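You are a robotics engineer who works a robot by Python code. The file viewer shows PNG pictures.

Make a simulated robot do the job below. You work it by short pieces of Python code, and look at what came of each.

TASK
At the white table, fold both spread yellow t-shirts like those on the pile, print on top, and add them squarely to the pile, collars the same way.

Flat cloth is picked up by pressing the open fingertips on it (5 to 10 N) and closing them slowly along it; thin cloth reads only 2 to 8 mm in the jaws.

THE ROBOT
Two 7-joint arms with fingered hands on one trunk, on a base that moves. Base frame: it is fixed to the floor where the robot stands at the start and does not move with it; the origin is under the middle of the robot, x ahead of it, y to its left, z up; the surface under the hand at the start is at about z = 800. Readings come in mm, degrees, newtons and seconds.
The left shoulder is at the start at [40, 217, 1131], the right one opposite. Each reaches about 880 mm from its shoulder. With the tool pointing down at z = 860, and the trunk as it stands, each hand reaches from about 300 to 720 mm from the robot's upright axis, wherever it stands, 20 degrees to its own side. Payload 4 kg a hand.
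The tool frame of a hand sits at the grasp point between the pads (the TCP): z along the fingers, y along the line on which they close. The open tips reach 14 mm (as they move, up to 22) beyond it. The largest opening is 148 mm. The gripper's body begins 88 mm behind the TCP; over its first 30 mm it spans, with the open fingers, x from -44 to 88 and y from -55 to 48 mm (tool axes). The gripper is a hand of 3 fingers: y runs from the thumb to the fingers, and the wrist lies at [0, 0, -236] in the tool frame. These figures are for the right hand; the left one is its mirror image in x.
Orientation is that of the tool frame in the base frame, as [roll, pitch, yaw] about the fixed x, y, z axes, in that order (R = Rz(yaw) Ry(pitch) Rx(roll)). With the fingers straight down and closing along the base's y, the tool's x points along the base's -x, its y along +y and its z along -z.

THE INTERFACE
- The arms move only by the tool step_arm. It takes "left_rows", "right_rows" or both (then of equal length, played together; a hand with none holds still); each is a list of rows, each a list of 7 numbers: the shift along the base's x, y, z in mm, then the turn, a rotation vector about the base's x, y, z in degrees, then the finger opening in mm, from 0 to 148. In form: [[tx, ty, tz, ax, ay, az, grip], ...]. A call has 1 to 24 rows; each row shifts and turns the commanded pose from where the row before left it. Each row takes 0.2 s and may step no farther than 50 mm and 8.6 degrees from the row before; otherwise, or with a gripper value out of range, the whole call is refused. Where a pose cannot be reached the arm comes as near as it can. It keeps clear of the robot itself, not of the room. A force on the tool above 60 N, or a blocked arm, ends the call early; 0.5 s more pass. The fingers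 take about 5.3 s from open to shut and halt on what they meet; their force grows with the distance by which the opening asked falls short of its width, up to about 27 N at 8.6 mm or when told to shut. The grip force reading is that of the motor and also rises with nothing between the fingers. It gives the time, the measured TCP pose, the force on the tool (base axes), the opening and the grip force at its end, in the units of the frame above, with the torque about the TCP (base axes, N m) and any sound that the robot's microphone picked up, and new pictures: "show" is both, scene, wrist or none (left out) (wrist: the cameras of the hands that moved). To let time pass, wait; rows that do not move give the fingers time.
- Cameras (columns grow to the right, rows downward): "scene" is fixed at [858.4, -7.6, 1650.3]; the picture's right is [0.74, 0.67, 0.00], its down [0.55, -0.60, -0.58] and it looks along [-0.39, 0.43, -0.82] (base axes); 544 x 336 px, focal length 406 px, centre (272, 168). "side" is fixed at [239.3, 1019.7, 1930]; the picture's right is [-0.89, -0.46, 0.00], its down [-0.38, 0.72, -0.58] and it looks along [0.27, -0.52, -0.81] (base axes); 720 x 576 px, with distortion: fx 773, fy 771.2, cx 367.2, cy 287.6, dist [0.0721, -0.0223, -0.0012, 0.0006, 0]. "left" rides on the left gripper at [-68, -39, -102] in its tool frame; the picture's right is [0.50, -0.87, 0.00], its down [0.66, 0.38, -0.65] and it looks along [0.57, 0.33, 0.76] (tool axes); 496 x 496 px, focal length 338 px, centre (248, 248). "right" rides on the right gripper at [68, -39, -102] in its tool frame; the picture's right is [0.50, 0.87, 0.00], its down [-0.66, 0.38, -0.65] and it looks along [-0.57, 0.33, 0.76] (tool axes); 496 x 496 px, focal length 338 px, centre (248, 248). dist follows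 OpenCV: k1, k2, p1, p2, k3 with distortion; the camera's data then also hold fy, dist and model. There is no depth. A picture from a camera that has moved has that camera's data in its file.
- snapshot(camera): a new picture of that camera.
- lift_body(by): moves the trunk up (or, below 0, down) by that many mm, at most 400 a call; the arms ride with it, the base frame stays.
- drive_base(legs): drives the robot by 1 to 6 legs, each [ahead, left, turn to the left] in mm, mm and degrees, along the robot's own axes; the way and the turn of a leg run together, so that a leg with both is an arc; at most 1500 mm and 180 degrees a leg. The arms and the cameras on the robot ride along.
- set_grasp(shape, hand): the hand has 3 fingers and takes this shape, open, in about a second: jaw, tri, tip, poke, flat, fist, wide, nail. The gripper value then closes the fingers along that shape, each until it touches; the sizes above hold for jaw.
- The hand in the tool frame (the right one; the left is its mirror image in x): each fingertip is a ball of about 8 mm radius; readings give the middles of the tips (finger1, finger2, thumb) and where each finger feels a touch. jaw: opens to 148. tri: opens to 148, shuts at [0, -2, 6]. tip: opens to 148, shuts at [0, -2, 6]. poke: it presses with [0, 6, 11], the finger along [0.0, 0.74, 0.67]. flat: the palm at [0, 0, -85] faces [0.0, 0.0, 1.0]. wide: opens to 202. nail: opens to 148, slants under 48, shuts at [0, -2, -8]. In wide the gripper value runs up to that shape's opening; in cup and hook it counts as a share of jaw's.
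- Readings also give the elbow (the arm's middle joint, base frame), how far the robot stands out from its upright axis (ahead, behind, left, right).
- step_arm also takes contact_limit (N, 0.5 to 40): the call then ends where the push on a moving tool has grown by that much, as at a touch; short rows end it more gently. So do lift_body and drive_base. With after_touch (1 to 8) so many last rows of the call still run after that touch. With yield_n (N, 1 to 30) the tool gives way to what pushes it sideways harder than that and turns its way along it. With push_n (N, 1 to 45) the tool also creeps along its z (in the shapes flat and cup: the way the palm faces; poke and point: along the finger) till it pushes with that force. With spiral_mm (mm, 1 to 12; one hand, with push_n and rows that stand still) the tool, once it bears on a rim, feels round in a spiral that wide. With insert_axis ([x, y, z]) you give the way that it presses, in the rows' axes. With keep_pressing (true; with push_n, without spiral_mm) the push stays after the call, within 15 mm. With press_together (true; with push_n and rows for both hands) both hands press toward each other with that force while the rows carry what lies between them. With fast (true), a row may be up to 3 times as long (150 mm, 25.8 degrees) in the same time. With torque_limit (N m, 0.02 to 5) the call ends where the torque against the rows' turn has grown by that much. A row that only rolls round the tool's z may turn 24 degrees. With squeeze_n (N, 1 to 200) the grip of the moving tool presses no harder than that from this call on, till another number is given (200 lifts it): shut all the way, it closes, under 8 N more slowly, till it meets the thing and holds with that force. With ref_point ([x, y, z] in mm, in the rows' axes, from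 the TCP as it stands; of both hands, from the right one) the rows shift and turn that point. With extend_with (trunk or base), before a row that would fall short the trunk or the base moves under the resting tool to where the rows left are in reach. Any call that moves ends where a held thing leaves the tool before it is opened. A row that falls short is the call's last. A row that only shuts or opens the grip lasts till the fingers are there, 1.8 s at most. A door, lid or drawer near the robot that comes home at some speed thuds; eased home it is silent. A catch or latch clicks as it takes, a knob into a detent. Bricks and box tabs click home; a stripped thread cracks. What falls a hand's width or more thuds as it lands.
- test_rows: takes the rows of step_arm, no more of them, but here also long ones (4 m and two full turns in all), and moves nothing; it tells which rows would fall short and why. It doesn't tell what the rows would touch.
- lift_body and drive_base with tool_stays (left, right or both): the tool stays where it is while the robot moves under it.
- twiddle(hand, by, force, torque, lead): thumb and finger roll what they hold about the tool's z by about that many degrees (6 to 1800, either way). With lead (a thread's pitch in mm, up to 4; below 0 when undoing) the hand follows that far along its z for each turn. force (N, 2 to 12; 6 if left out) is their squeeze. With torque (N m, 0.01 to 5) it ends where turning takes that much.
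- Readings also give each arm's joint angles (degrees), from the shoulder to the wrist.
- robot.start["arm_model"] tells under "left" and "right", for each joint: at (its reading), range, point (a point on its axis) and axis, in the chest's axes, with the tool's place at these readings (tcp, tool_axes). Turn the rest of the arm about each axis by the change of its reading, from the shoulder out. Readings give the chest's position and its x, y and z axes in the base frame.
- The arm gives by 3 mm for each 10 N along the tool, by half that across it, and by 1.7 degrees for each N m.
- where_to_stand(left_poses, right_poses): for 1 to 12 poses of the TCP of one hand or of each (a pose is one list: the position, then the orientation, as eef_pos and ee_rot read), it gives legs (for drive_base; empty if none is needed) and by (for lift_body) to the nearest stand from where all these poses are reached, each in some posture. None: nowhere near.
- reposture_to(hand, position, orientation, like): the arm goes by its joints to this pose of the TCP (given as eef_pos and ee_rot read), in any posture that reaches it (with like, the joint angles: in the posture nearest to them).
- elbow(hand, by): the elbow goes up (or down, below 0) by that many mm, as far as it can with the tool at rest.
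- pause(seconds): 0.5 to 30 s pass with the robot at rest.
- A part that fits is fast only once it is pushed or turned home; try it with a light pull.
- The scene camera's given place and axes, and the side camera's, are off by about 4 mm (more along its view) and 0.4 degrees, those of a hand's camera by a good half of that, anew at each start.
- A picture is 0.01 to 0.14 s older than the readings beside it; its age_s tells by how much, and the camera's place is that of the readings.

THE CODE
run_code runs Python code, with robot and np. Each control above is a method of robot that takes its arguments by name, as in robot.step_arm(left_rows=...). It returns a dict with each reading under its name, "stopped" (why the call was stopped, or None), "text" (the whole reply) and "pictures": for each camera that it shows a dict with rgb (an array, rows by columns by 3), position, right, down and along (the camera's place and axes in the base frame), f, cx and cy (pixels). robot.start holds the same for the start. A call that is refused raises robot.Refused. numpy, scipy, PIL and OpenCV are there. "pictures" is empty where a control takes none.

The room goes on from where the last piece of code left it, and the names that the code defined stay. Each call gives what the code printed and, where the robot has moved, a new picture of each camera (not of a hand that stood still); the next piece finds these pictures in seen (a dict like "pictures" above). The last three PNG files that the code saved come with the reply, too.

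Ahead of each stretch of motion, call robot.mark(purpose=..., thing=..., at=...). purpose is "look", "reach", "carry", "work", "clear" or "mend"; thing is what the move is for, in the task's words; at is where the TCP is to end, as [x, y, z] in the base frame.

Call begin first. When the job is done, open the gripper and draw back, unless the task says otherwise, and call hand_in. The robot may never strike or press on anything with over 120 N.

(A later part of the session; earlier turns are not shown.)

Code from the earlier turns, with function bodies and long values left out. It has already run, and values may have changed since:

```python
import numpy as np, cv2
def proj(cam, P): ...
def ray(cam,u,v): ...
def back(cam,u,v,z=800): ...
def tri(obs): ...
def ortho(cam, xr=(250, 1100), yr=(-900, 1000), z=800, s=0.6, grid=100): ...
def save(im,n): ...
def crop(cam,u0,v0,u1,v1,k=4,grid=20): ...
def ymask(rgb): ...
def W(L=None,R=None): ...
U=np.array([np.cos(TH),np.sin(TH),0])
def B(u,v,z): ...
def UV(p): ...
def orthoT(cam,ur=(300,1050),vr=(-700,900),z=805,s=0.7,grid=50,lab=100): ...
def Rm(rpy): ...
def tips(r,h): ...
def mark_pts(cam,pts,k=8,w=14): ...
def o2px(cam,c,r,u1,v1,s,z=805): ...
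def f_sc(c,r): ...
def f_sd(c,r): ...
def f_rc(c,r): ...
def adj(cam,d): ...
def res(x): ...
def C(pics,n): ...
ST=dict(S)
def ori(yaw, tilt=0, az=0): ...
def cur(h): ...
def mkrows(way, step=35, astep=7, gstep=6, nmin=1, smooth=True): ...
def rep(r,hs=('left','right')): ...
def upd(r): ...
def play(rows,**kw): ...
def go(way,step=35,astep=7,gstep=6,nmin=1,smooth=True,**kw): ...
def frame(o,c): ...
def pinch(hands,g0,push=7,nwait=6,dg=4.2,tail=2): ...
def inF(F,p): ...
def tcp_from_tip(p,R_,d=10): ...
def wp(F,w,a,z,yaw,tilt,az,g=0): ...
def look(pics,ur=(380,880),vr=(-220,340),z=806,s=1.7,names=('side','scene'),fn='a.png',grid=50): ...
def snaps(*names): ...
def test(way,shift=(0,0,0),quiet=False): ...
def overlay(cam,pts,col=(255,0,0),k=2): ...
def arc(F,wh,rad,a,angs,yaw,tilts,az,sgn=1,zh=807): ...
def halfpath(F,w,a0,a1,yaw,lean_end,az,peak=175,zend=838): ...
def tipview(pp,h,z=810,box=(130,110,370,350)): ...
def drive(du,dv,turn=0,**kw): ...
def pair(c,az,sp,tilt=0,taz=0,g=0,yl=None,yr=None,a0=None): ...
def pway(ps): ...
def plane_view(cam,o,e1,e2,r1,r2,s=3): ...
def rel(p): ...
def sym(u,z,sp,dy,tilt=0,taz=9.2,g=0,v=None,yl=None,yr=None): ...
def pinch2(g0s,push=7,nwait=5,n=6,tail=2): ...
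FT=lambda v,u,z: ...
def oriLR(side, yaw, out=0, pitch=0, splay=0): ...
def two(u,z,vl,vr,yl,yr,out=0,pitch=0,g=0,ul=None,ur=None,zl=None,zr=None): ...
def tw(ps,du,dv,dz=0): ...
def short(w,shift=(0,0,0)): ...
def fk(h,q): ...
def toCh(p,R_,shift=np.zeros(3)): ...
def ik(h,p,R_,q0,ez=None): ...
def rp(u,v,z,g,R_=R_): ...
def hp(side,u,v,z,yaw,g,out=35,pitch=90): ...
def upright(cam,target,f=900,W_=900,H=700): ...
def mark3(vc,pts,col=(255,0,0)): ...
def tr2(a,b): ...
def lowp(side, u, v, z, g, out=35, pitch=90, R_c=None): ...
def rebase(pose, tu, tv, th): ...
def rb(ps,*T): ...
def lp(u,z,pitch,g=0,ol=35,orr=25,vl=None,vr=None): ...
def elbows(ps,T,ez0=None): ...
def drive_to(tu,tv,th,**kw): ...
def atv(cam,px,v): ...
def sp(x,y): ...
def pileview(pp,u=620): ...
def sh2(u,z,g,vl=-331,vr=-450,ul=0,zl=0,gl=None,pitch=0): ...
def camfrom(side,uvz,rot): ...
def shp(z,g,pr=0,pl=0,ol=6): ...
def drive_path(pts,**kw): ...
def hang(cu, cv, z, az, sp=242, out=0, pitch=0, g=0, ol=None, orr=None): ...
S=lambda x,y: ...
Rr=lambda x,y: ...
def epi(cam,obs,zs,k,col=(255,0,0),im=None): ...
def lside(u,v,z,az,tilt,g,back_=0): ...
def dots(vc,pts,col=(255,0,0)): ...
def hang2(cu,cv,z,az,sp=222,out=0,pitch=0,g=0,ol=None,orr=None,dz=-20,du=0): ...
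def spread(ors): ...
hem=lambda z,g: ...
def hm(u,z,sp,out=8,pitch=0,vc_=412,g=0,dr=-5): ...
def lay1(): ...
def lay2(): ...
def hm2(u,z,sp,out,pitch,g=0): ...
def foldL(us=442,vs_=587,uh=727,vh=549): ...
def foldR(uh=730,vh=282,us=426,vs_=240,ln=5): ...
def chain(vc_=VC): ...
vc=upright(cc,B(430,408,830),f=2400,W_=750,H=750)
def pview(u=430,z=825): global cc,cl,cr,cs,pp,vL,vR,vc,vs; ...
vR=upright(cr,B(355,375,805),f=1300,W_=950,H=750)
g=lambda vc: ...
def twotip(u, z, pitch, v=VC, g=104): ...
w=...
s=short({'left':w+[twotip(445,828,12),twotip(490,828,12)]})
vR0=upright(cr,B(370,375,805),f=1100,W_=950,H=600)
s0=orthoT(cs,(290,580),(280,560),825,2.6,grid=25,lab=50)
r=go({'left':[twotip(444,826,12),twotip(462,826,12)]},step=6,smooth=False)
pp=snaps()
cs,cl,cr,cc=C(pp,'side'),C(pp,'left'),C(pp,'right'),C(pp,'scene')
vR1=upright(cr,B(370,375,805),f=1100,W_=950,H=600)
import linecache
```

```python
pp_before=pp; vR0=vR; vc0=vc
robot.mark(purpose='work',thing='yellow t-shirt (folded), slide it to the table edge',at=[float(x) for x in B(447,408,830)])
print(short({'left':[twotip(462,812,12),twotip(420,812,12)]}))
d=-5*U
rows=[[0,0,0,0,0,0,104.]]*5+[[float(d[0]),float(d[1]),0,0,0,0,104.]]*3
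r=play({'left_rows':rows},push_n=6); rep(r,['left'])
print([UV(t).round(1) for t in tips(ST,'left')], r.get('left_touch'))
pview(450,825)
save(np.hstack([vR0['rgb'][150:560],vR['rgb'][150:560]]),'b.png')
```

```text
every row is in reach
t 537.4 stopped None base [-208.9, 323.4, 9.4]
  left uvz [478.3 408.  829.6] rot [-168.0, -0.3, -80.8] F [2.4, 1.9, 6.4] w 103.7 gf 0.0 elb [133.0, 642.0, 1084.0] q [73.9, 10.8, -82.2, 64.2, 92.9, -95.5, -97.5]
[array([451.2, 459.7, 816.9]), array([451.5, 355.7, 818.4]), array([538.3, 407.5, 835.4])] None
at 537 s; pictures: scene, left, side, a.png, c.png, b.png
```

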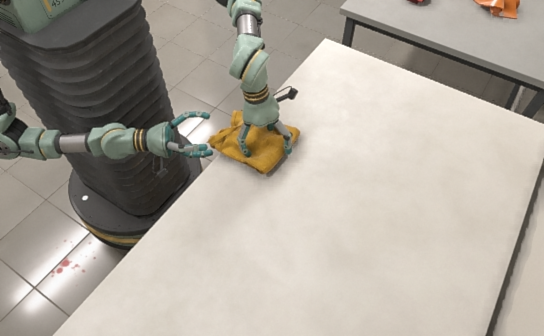

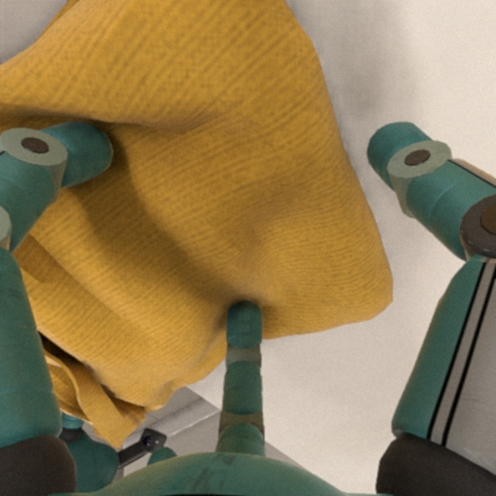

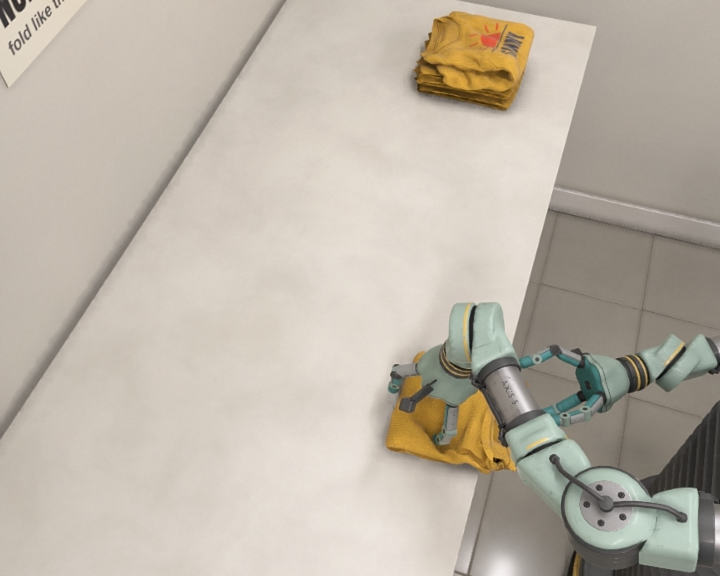

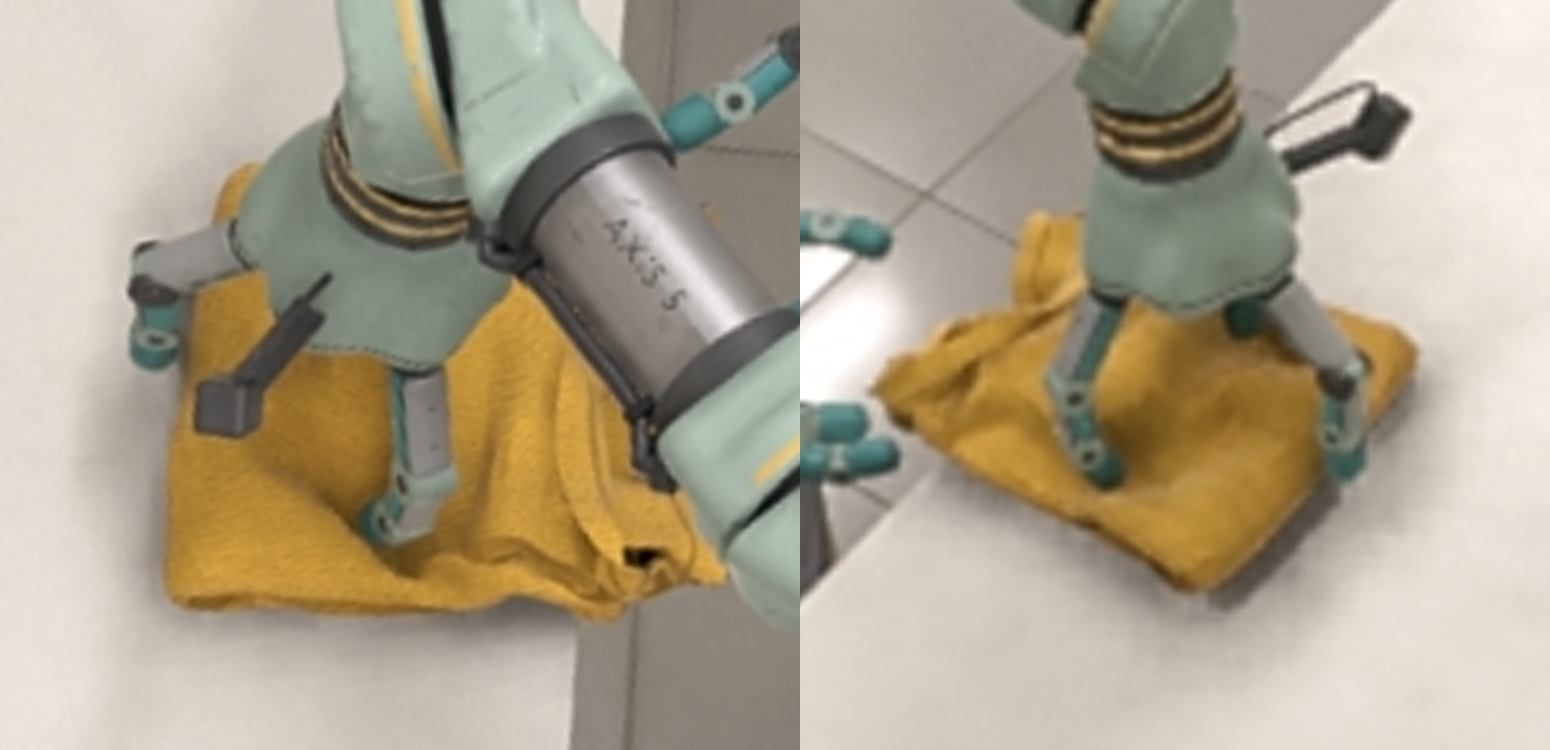

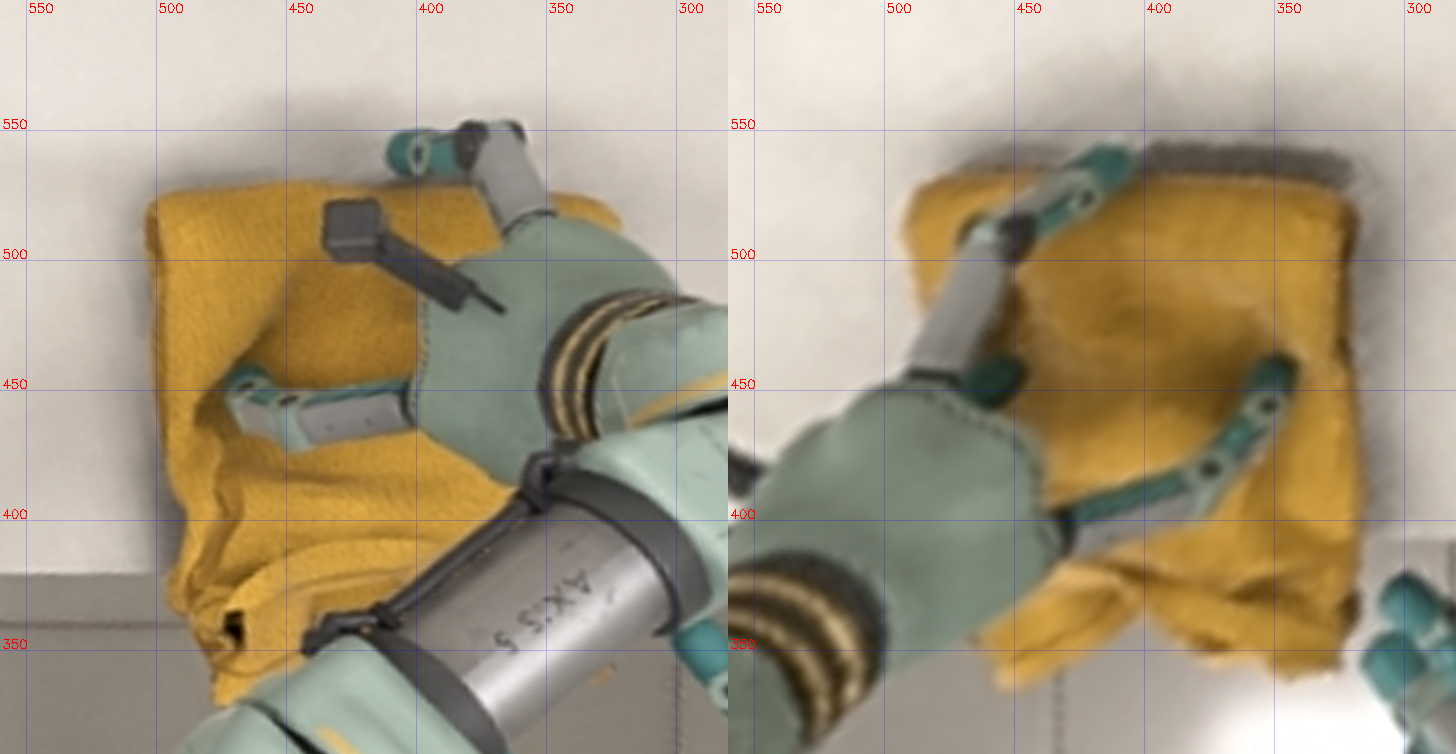

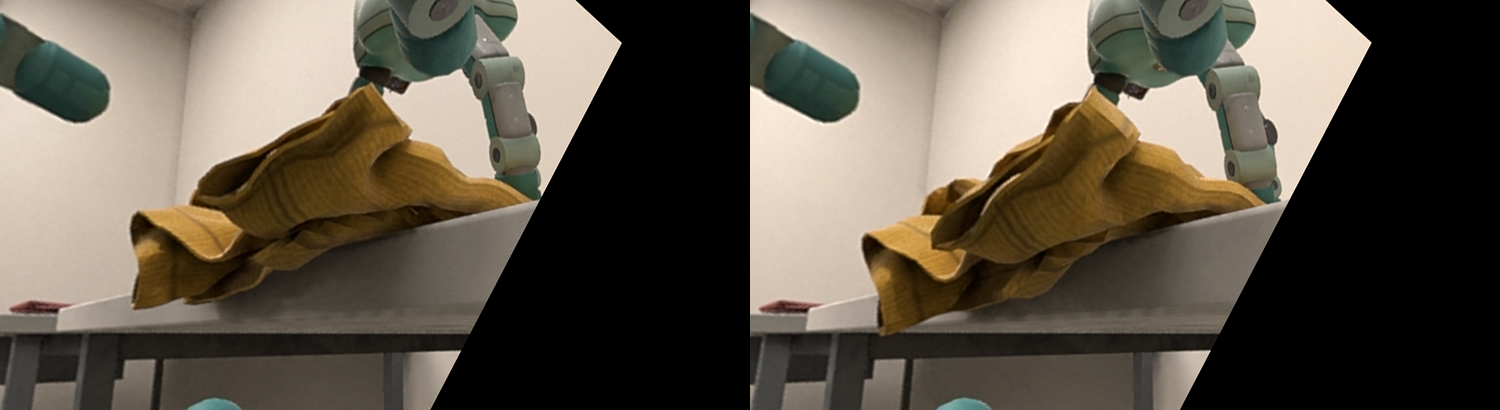

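```python
vR1=vR
robot.mark(purpose='work',thing='yellow t-shirt (folded), slide it to the table edge',at=[float(x) for x in B(452,408,830)])
d=-5.2*U
rows=[[float(d[0]),float(d[1]),0,0,0,0,104.]]*5
r=play({'left_rows':rows},push_n=6); rep(r,['left'])
print([UV(t).round(1) for t in tips(ST,'left')], r.get('left_touch'))
pview(450,825)
save(np.hstack([g(vR1)[100:620],g(vR)[100:620]]) if isinstance(g(vR),np.ndarray) else np.hstack([vR1['rgb'][100:620],vR['rgb'][100:620]]),'b.png')
```

```text
t 539.1 stopped None base [-208.9, 323.4, 9.4]
  left uvz [453.2 407.7 829. ] rot [-168.0, -0.4, -80.7] F [3.6, 1.4, 9.8] w 103.9 gf 0.1 elb [127.0, 659.0, 1082.0] q [73.5, 13.7, -83.4, 72.7, 93.2, -97.2, -91.0]
[array([425.2, 459.4, 816.2]), array([424.8, 356. , 817.7]), array([513.2, 407.3, 834.8])] None
at 539 s; pictures: scene, left, side, a.png, c.png, b.png
```

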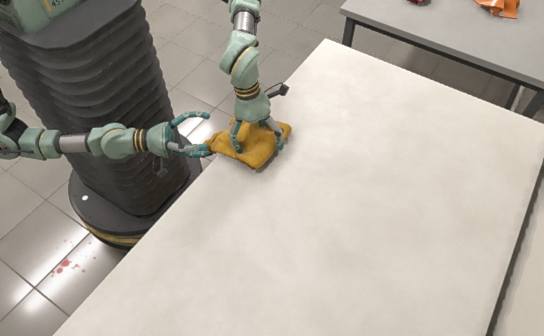

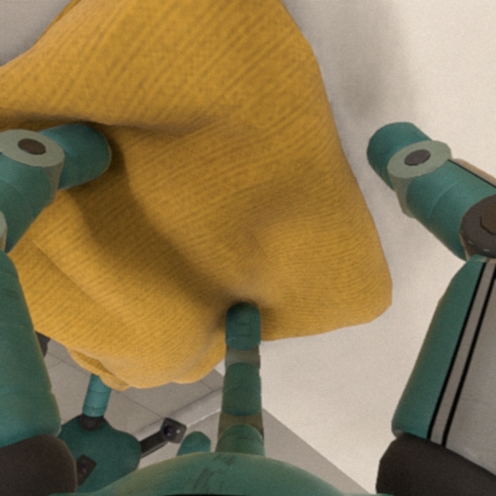

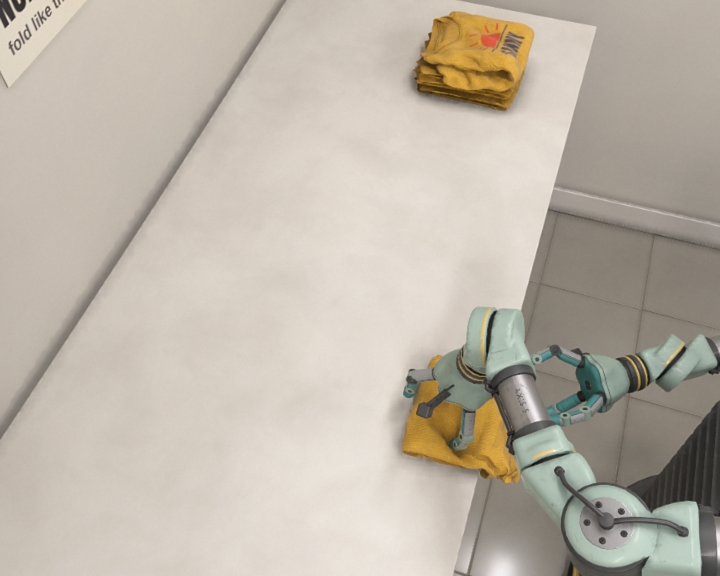

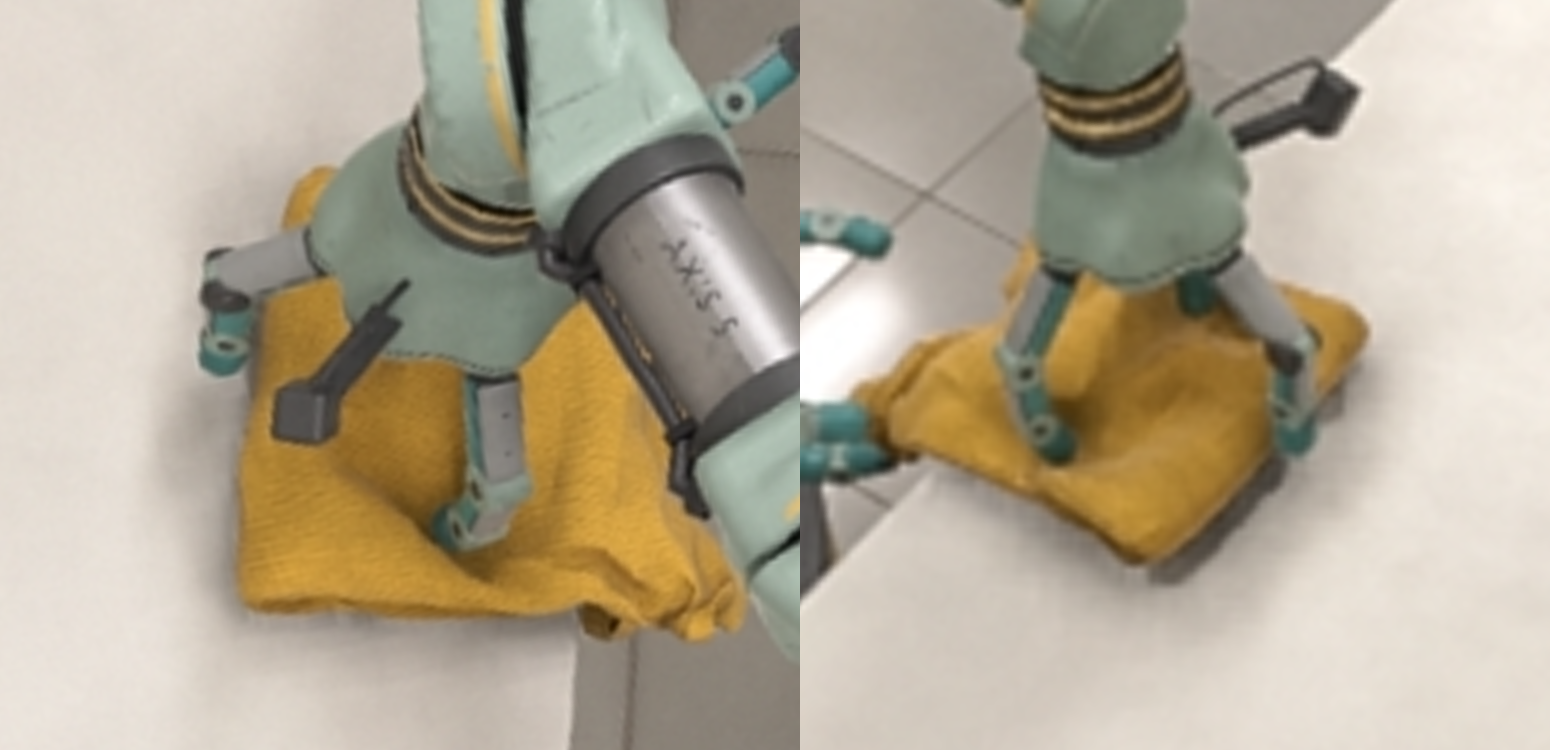

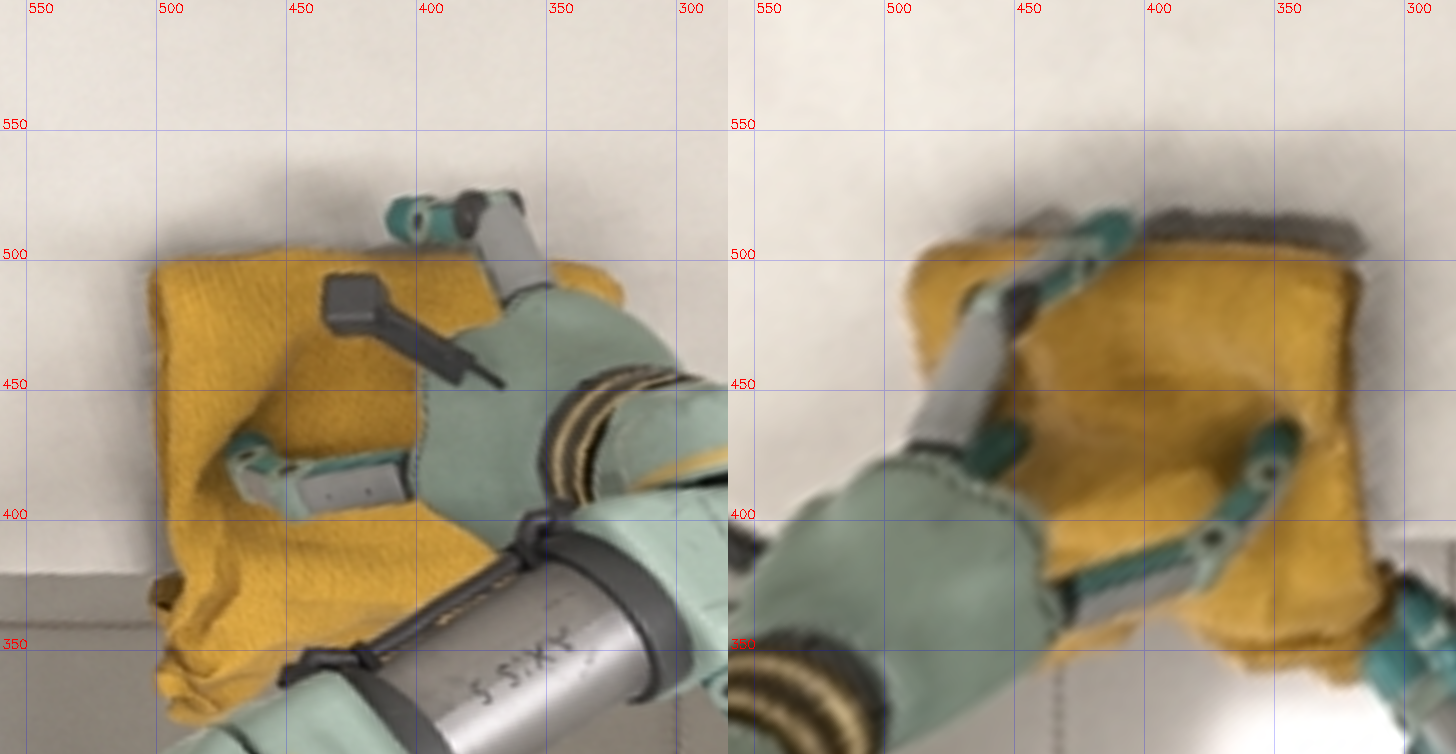

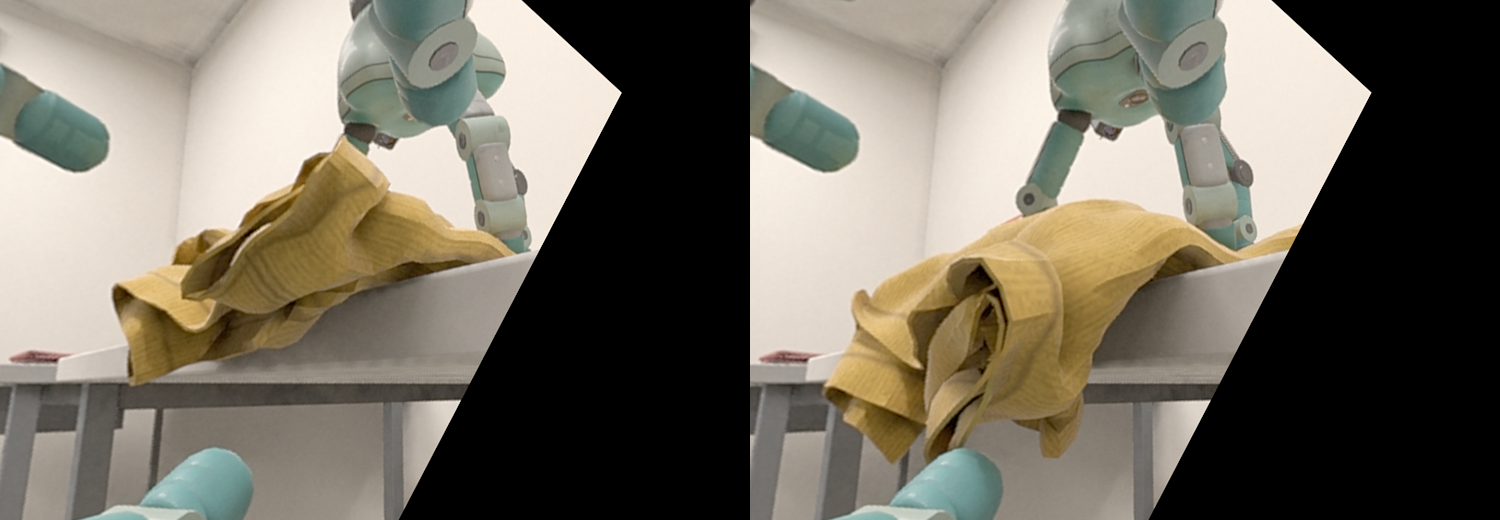

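```python
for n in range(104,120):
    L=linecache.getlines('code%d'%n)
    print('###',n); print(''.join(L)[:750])
big=upright(cr,B(355,385,785),f=1100,W_=1000,H=900)
save(g(big),'a.png')
```

```text
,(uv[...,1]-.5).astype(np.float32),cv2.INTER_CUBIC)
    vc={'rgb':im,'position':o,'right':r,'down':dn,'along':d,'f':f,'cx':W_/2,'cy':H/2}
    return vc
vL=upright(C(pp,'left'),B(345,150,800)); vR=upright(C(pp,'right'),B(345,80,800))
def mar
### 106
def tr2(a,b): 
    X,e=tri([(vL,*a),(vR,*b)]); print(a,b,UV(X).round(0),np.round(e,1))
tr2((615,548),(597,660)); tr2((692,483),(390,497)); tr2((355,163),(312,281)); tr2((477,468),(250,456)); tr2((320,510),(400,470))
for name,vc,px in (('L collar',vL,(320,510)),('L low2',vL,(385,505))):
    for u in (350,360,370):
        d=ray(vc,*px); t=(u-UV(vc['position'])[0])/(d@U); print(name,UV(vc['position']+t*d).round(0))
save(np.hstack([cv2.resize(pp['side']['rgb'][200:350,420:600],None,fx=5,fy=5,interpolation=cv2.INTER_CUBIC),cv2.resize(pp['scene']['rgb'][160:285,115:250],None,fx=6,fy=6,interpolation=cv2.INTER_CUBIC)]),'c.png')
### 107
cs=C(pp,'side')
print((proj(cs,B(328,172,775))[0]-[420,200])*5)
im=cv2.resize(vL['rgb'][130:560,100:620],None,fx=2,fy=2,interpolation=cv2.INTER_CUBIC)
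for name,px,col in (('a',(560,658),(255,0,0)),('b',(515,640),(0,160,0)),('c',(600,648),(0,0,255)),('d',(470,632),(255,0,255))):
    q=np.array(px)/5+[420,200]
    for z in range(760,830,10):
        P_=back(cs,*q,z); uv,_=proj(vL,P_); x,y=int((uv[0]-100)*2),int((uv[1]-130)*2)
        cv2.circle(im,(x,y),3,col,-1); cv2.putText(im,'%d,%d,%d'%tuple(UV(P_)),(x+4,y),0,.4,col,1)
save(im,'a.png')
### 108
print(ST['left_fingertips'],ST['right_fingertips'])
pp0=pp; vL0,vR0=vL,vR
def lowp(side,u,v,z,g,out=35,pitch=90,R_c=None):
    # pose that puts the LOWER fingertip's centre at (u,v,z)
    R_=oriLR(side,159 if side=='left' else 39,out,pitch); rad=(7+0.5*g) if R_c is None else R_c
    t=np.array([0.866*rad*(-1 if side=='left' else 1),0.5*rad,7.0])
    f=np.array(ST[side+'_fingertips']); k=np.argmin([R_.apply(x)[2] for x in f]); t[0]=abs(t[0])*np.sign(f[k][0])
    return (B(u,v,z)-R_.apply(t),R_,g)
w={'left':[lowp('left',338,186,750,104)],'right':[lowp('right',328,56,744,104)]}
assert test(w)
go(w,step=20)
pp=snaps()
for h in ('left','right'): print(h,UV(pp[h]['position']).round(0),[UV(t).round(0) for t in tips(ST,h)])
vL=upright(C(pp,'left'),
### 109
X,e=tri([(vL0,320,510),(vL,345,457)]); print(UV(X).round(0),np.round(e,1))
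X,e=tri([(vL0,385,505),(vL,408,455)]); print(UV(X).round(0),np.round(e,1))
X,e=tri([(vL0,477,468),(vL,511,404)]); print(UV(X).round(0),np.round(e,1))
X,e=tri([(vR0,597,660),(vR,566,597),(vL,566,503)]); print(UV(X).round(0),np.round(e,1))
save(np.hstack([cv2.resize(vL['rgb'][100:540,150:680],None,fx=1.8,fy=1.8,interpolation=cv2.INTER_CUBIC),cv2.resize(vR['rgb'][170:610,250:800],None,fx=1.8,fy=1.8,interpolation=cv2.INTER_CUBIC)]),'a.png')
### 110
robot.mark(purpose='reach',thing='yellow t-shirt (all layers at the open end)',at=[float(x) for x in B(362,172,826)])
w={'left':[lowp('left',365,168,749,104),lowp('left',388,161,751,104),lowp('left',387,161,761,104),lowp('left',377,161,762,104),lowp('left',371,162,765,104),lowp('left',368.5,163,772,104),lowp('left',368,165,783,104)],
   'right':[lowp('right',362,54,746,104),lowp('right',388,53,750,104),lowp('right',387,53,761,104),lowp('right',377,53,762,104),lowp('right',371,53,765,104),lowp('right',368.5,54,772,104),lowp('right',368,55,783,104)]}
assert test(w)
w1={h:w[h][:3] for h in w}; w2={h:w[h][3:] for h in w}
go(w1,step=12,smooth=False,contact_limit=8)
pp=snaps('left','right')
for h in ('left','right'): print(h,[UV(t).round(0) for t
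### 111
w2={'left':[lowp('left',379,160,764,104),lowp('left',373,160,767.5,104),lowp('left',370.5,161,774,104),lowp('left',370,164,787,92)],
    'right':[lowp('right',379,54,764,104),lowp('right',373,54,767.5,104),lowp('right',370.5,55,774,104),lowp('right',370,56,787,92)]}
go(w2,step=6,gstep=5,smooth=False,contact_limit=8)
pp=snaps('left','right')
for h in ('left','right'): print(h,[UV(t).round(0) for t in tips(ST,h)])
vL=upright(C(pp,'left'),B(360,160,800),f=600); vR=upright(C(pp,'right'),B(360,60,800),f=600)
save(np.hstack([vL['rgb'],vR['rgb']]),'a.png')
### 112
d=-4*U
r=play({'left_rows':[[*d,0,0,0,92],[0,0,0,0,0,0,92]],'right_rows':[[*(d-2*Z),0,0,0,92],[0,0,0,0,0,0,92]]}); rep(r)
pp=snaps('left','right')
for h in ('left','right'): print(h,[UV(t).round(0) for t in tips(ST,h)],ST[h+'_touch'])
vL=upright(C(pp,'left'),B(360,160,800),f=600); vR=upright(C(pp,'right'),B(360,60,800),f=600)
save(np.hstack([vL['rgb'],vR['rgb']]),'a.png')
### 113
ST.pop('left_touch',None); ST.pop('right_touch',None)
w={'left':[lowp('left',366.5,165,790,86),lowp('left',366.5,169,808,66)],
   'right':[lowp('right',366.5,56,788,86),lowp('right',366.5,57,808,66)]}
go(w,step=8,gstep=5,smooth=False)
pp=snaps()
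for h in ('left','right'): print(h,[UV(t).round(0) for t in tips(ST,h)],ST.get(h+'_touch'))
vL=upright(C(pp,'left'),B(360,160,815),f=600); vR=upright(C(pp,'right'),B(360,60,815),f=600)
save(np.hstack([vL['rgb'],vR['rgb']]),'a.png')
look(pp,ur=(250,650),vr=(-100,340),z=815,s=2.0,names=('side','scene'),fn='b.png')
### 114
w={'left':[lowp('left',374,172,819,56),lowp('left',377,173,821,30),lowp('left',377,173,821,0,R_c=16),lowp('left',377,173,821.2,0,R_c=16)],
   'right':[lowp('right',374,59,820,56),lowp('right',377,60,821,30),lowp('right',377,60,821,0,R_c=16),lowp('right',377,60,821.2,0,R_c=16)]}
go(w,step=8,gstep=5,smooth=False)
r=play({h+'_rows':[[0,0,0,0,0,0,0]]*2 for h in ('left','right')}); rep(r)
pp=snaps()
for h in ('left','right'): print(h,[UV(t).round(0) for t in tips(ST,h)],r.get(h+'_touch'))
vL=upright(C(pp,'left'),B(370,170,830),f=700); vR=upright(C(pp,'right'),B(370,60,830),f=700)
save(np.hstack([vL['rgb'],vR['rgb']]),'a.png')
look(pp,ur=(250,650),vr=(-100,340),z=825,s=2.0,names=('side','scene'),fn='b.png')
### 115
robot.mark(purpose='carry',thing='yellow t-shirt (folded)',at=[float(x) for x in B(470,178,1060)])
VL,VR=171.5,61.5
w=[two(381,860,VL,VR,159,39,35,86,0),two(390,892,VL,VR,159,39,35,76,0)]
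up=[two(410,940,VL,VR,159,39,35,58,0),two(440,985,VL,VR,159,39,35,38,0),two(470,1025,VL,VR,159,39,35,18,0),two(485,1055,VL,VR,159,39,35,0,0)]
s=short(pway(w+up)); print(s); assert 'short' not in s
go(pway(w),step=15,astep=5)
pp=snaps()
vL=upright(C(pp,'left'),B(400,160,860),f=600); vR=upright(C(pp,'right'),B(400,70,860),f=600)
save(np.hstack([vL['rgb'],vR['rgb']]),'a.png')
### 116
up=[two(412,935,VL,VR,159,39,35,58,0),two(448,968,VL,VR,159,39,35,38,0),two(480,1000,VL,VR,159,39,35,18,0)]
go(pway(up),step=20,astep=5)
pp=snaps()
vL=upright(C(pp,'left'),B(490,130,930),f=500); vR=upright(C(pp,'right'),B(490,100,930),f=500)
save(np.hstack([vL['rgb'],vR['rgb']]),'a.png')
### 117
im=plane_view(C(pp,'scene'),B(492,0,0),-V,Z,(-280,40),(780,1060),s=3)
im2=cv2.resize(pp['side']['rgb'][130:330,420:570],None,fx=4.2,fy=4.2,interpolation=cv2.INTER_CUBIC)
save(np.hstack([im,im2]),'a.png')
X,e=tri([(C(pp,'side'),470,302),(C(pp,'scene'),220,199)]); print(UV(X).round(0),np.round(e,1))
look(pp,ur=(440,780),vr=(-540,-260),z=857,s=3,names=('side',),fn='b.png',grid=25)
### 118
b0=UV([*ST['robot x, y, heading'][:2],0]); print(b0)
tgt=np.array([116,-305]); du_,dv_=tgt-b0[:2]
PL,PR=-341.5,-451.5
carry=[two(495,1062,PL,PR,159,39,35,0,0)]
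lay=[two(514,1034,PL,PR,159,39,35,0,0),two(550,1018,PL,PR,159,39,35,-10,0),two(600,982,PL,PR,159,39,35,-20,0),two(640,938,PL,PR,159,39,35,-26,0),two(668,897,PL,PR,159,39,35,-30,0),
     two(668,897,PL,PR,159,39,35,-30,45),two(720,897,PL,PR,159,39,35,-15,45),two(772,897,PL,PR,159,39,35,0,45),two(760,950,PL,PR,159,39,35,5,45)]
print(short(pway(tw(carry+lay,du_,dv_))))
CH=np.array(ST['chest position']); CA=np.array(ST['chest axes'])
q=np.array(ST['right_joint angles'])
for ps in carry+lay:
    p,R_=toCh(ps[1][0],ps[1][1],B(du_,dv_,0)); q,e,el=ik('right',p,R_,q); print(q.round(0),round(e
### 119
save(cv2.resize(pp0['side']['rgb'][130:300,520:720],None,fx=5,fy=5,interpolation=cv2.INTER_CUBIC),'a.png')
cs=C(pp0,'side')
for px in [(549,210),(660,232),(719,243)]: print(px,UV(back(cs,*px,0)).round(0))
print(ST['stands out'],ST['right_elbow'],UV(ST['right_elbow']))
at 539 s; pictures: a.png
```

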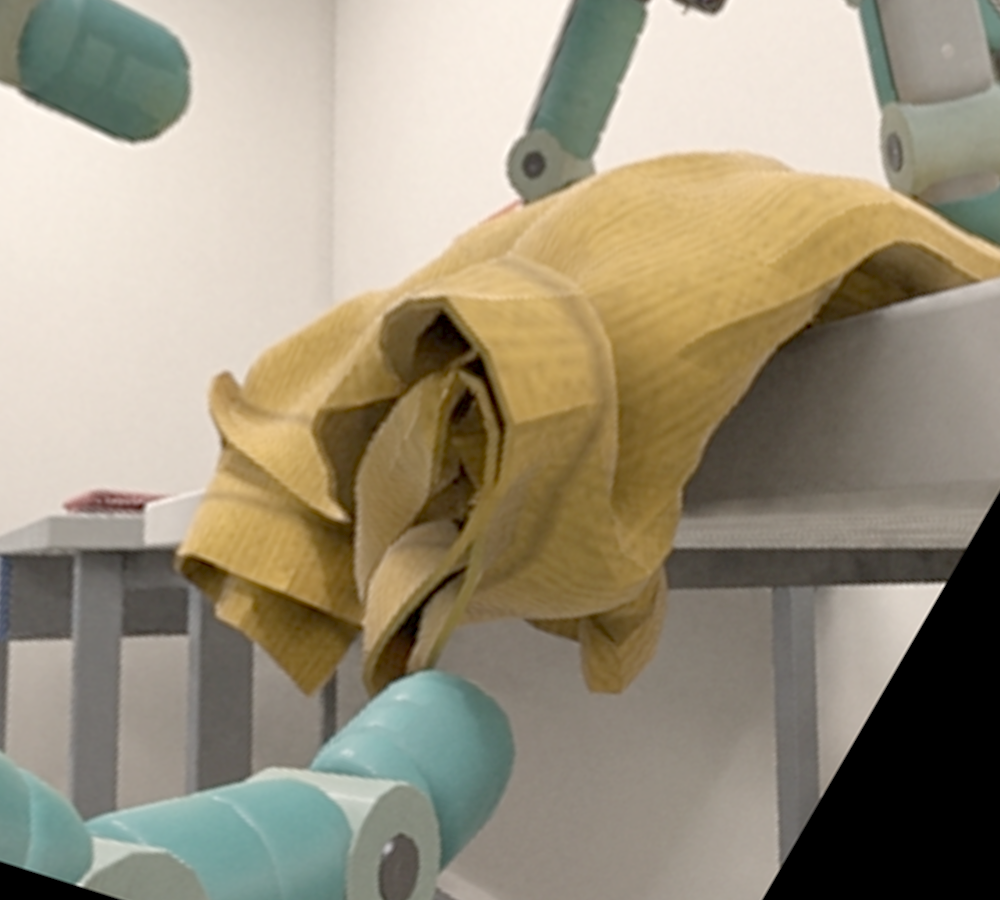

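```python
print('cam',UV(cr['position']).round(0))
def atu(cam,px,u):
    d=ray(cam,*px); t=(u-UV(cam['position'])[0])/(d@U); return UV(cam['position']+t*d).round(0)
for nm,px,us in (('collar tip',(605,690),(355,365,375)),('hem low R',(380,692),(325,335,345)),('hem low L',(315,692),(335,345,355)),('side R',(640,590),(345,355,365)),('edge',(690,490),(370,379))):
    print(nm,[atu(big,px,u) for u in us])
# left finger2 joints
for nm,o in (('distal',[(big,893,153),(vc,1046-800,432)]),):
    X,e=tri(o); print(nm,UV(X).round(0),np.round(e,1))
for z in (850,865,880): print(UV(back(vc,1022-800,372,z)).round(0))
Rw=[lowp('right',330,350,730,104),lowp('right',388,356,732,104),lowp('right',388,356,760,104),lowp('right',366,356,765,104),lowp('right',363,357,790,86),lowp('right',362,358,806,66),lowp('right',364,359,814,30)]
for p_ in Rw:
    f=np.array(ST['right_fingertips']); f[:,:2]*=(7+.5*p_[2])/59
    print([UV(p_[0]+p_[1].apply(x)).round(0) for x in f])
print(short({'right':Rw}))
Lw=[twotip(425,865,15),hp('left',380,470,900,120,104,18,42),hp('left',320,490,865,145,104,30,72),hp('left',298,480,805,159,104,35,90),lowp('left',325,468,732,104),lowp('left',388,463,732,104),lowp('left',363,463,790,86),lowp('left',364,465,814,30)]
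Lw+=[hp('left',u,465,z,159,0,35,p_) for u,z,p_ in ((381,860,86),(390,892,76),(412,935,58),(448,968,38),(480,1000,18),(490,1095,0))]
print(test({'left':Lw}))
```

```text
cam [273. 221. 767.]
collar tip [array([355., 353., 749.]), array([365., 369., 747.]), array([375., 385., 745.])]
hem low R [array([325., 361., 749.]), array([335., 387., 746.]), array([345., 414., 743.])]
hem low L [array([335., 421., 742.]), array([345., 453., 739.]), array([355., 486., 735.])]
side R [array([345., 329., 763.]), array([355., 344., 763.]), array([365., 359., 762.])]
edge [array([370., 353., 777.]), array([379., 365., 778.])]
distal [419. 352. 833.] [5.7 5.7]
[405. 357. 850.]
[413. 348. 865.]
[421. 338. 880.]
[array([330., 350., 730.]), array([299., 392., 819.]), array([359., 307., 820.])]
[array([388., 356., 732.]), array([357., 398., 821.]), array([417., 313., 822.])]
[array([388., 356., 760.]), array([357., 398., 849.]), array([417., 313., 850.])]
[array([366., 356., 765.]), array([335., 398., 854.]), array([395., 313., 855.])]
[array([363., 357., 790.]), array([337., 393., 866.]), array([387., 321., 866.])]
[array([362., 358., 806.]), array([341., 386., 866.]), array([381., 329., 867.])]
[array([364., 359., 814.]), array([352., 374., 847.]), array([374., 343., 847.])]
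every row is in reach
every row is in reach
True
at 540 s; pictures: scene, side
```

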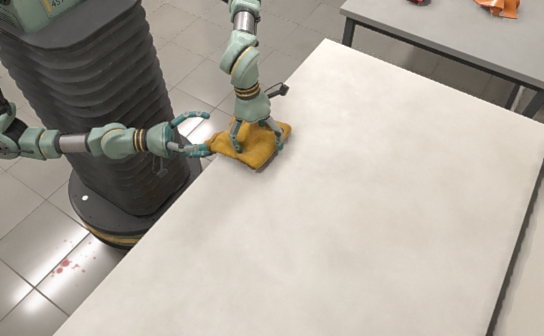

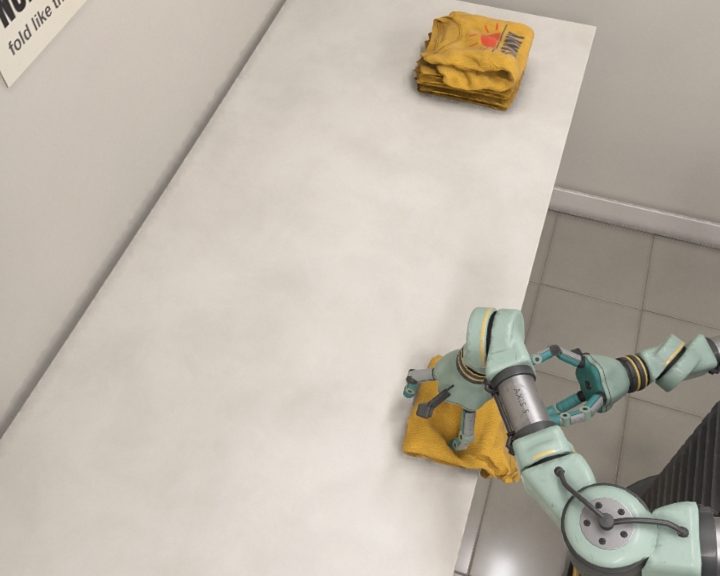

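```python
robot.mark(purpose='reach',thing='yellow t-shirt (all layers at the open end)',at=[float(x) for x in B(358,364,826)])
w={'right':[lowp('right',329,349,732,120),lowp('right',360,362,730,124),lowp('right',386,367,734,124),lowp('right',387,367,752,116)]}
assert test(w)
r=go(w,step=14,gstep=6)
pp=snaps(); cr=C(pp,'right')
print([UV(t).round(0) for t in tips(ST,'right')],r.get('right_touch'),UV(cr['position']).round(0))
big=upright(cr,B(372,385,785),f=600,W_=1000,H=900)
save(g(big),'a.png')
```

```text
every row is in reach
t 542.8 stopped None base [-208.9, 323.4, 9.4]
  right uvz [381.8 363.5 817.5] rot [-90.5, 60.7, -46.2] F [-1.4, 2.9, -0.1] w 112.2 gf 0.0 elb [-55.0, 62.0, 829.0] q [7.6, 13.6, -35.5, 96.0, 3.7, -5.2, -105.0]
[array([385., 367., 751.]), array([354., 413., 851.]), array([420., 321., 850.])] None [335. 246. 778.]
at 543 s; pictures: scene, right, side, a.png
```

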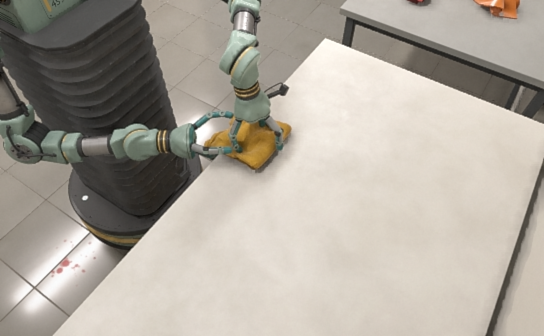

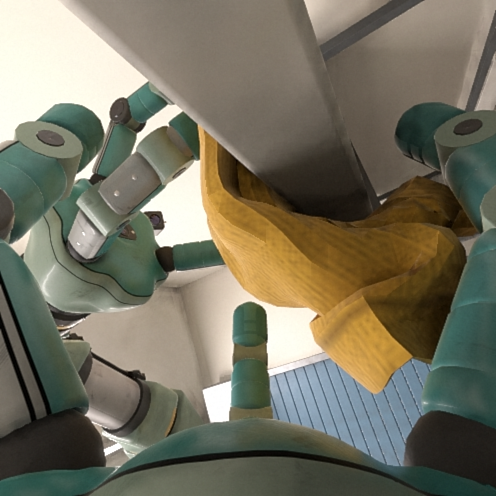

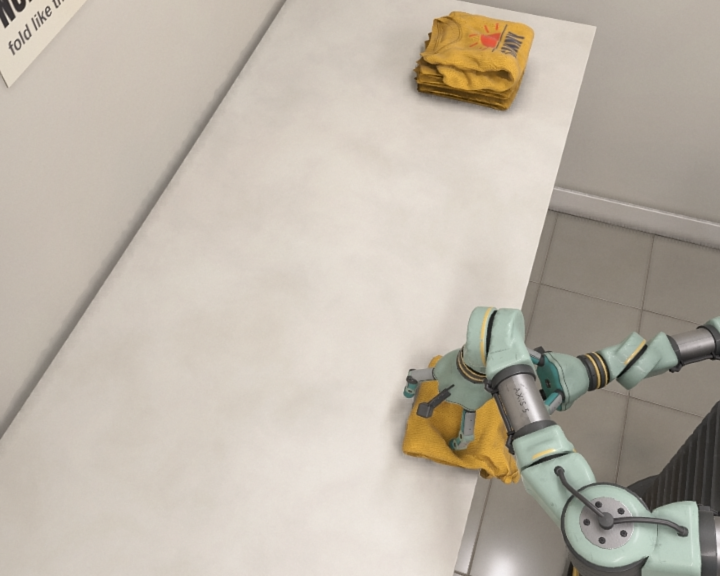

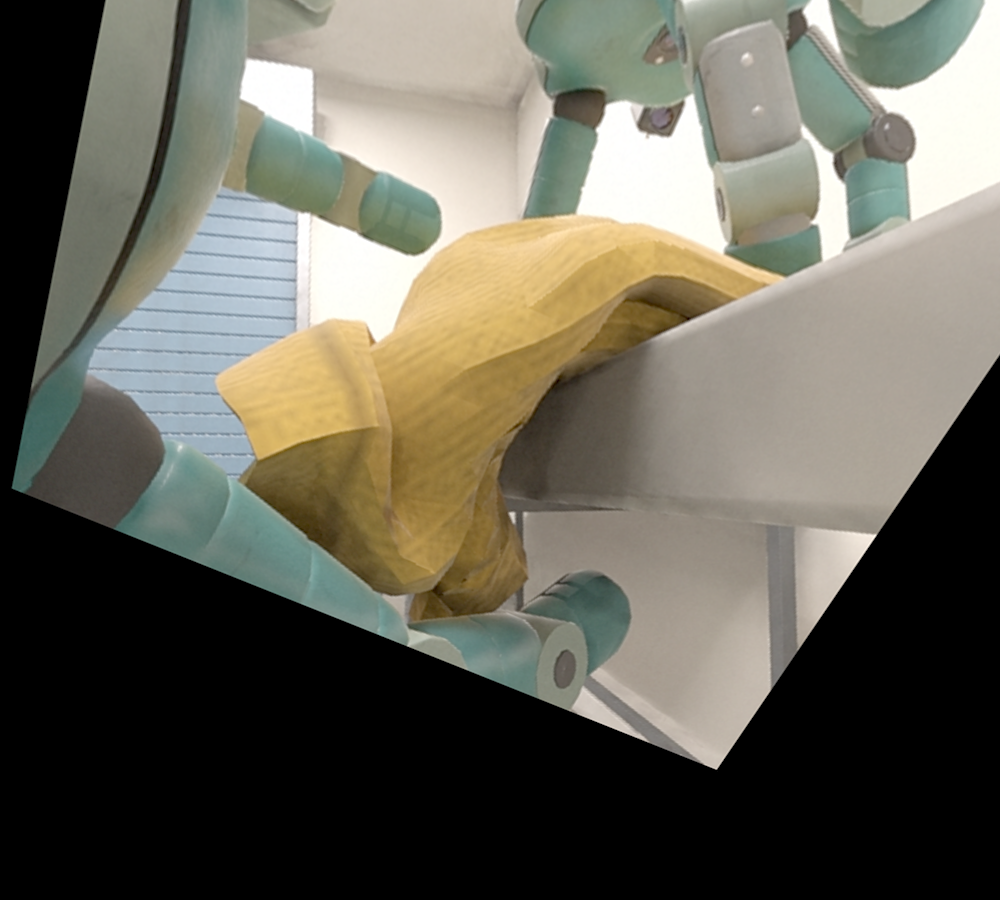

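```python
robot.mark(purpose='reach',thing='yellow t-shirt (all layers at the open end)',at=[float(x) for x in B(358,364,826)])
w={'right':[lowp('right',381,369,759.5,108),lowp('right',371,369,762,102),lowp('right',366,369,770,96),lowp('right',365.5,368,788,84),lowp('right',365,367,804,66)]}
assert test(w)
r=go(w,step=7,gstep=5,smooth=False)
pp=snaps(); cr=C(pp,'right')
print([UV(t).round(0) for t in tips(ST,'right')],r.get('right_touch'),UV(cr['position']).round(0))
big=upright(cr,B(365,385,815),f=700,W_=1000,H=900)
save(g(big),'a.png')
```

```text
every row is in reach
t 545.7 stopped None base [-208.9, 323.4, 9.4]
  right uvz [359.  363.1 843.6] rot [-89.6, 60.1, -45.9] F [-0.8, 3.5, 0.1] w 64.4 gf 0.2 elb [-75.0, 57.0, 826.0] q [4.2, 13.8, -34.3, 104.6, 3.3, -11.4, -103.8]
[array([363., 367., 803.]), array([345., 395., 864.]), array([384., 337., 864.])] None [311. 245. 804.]
at 546 s; pictures: scene, right, side, a.png
```

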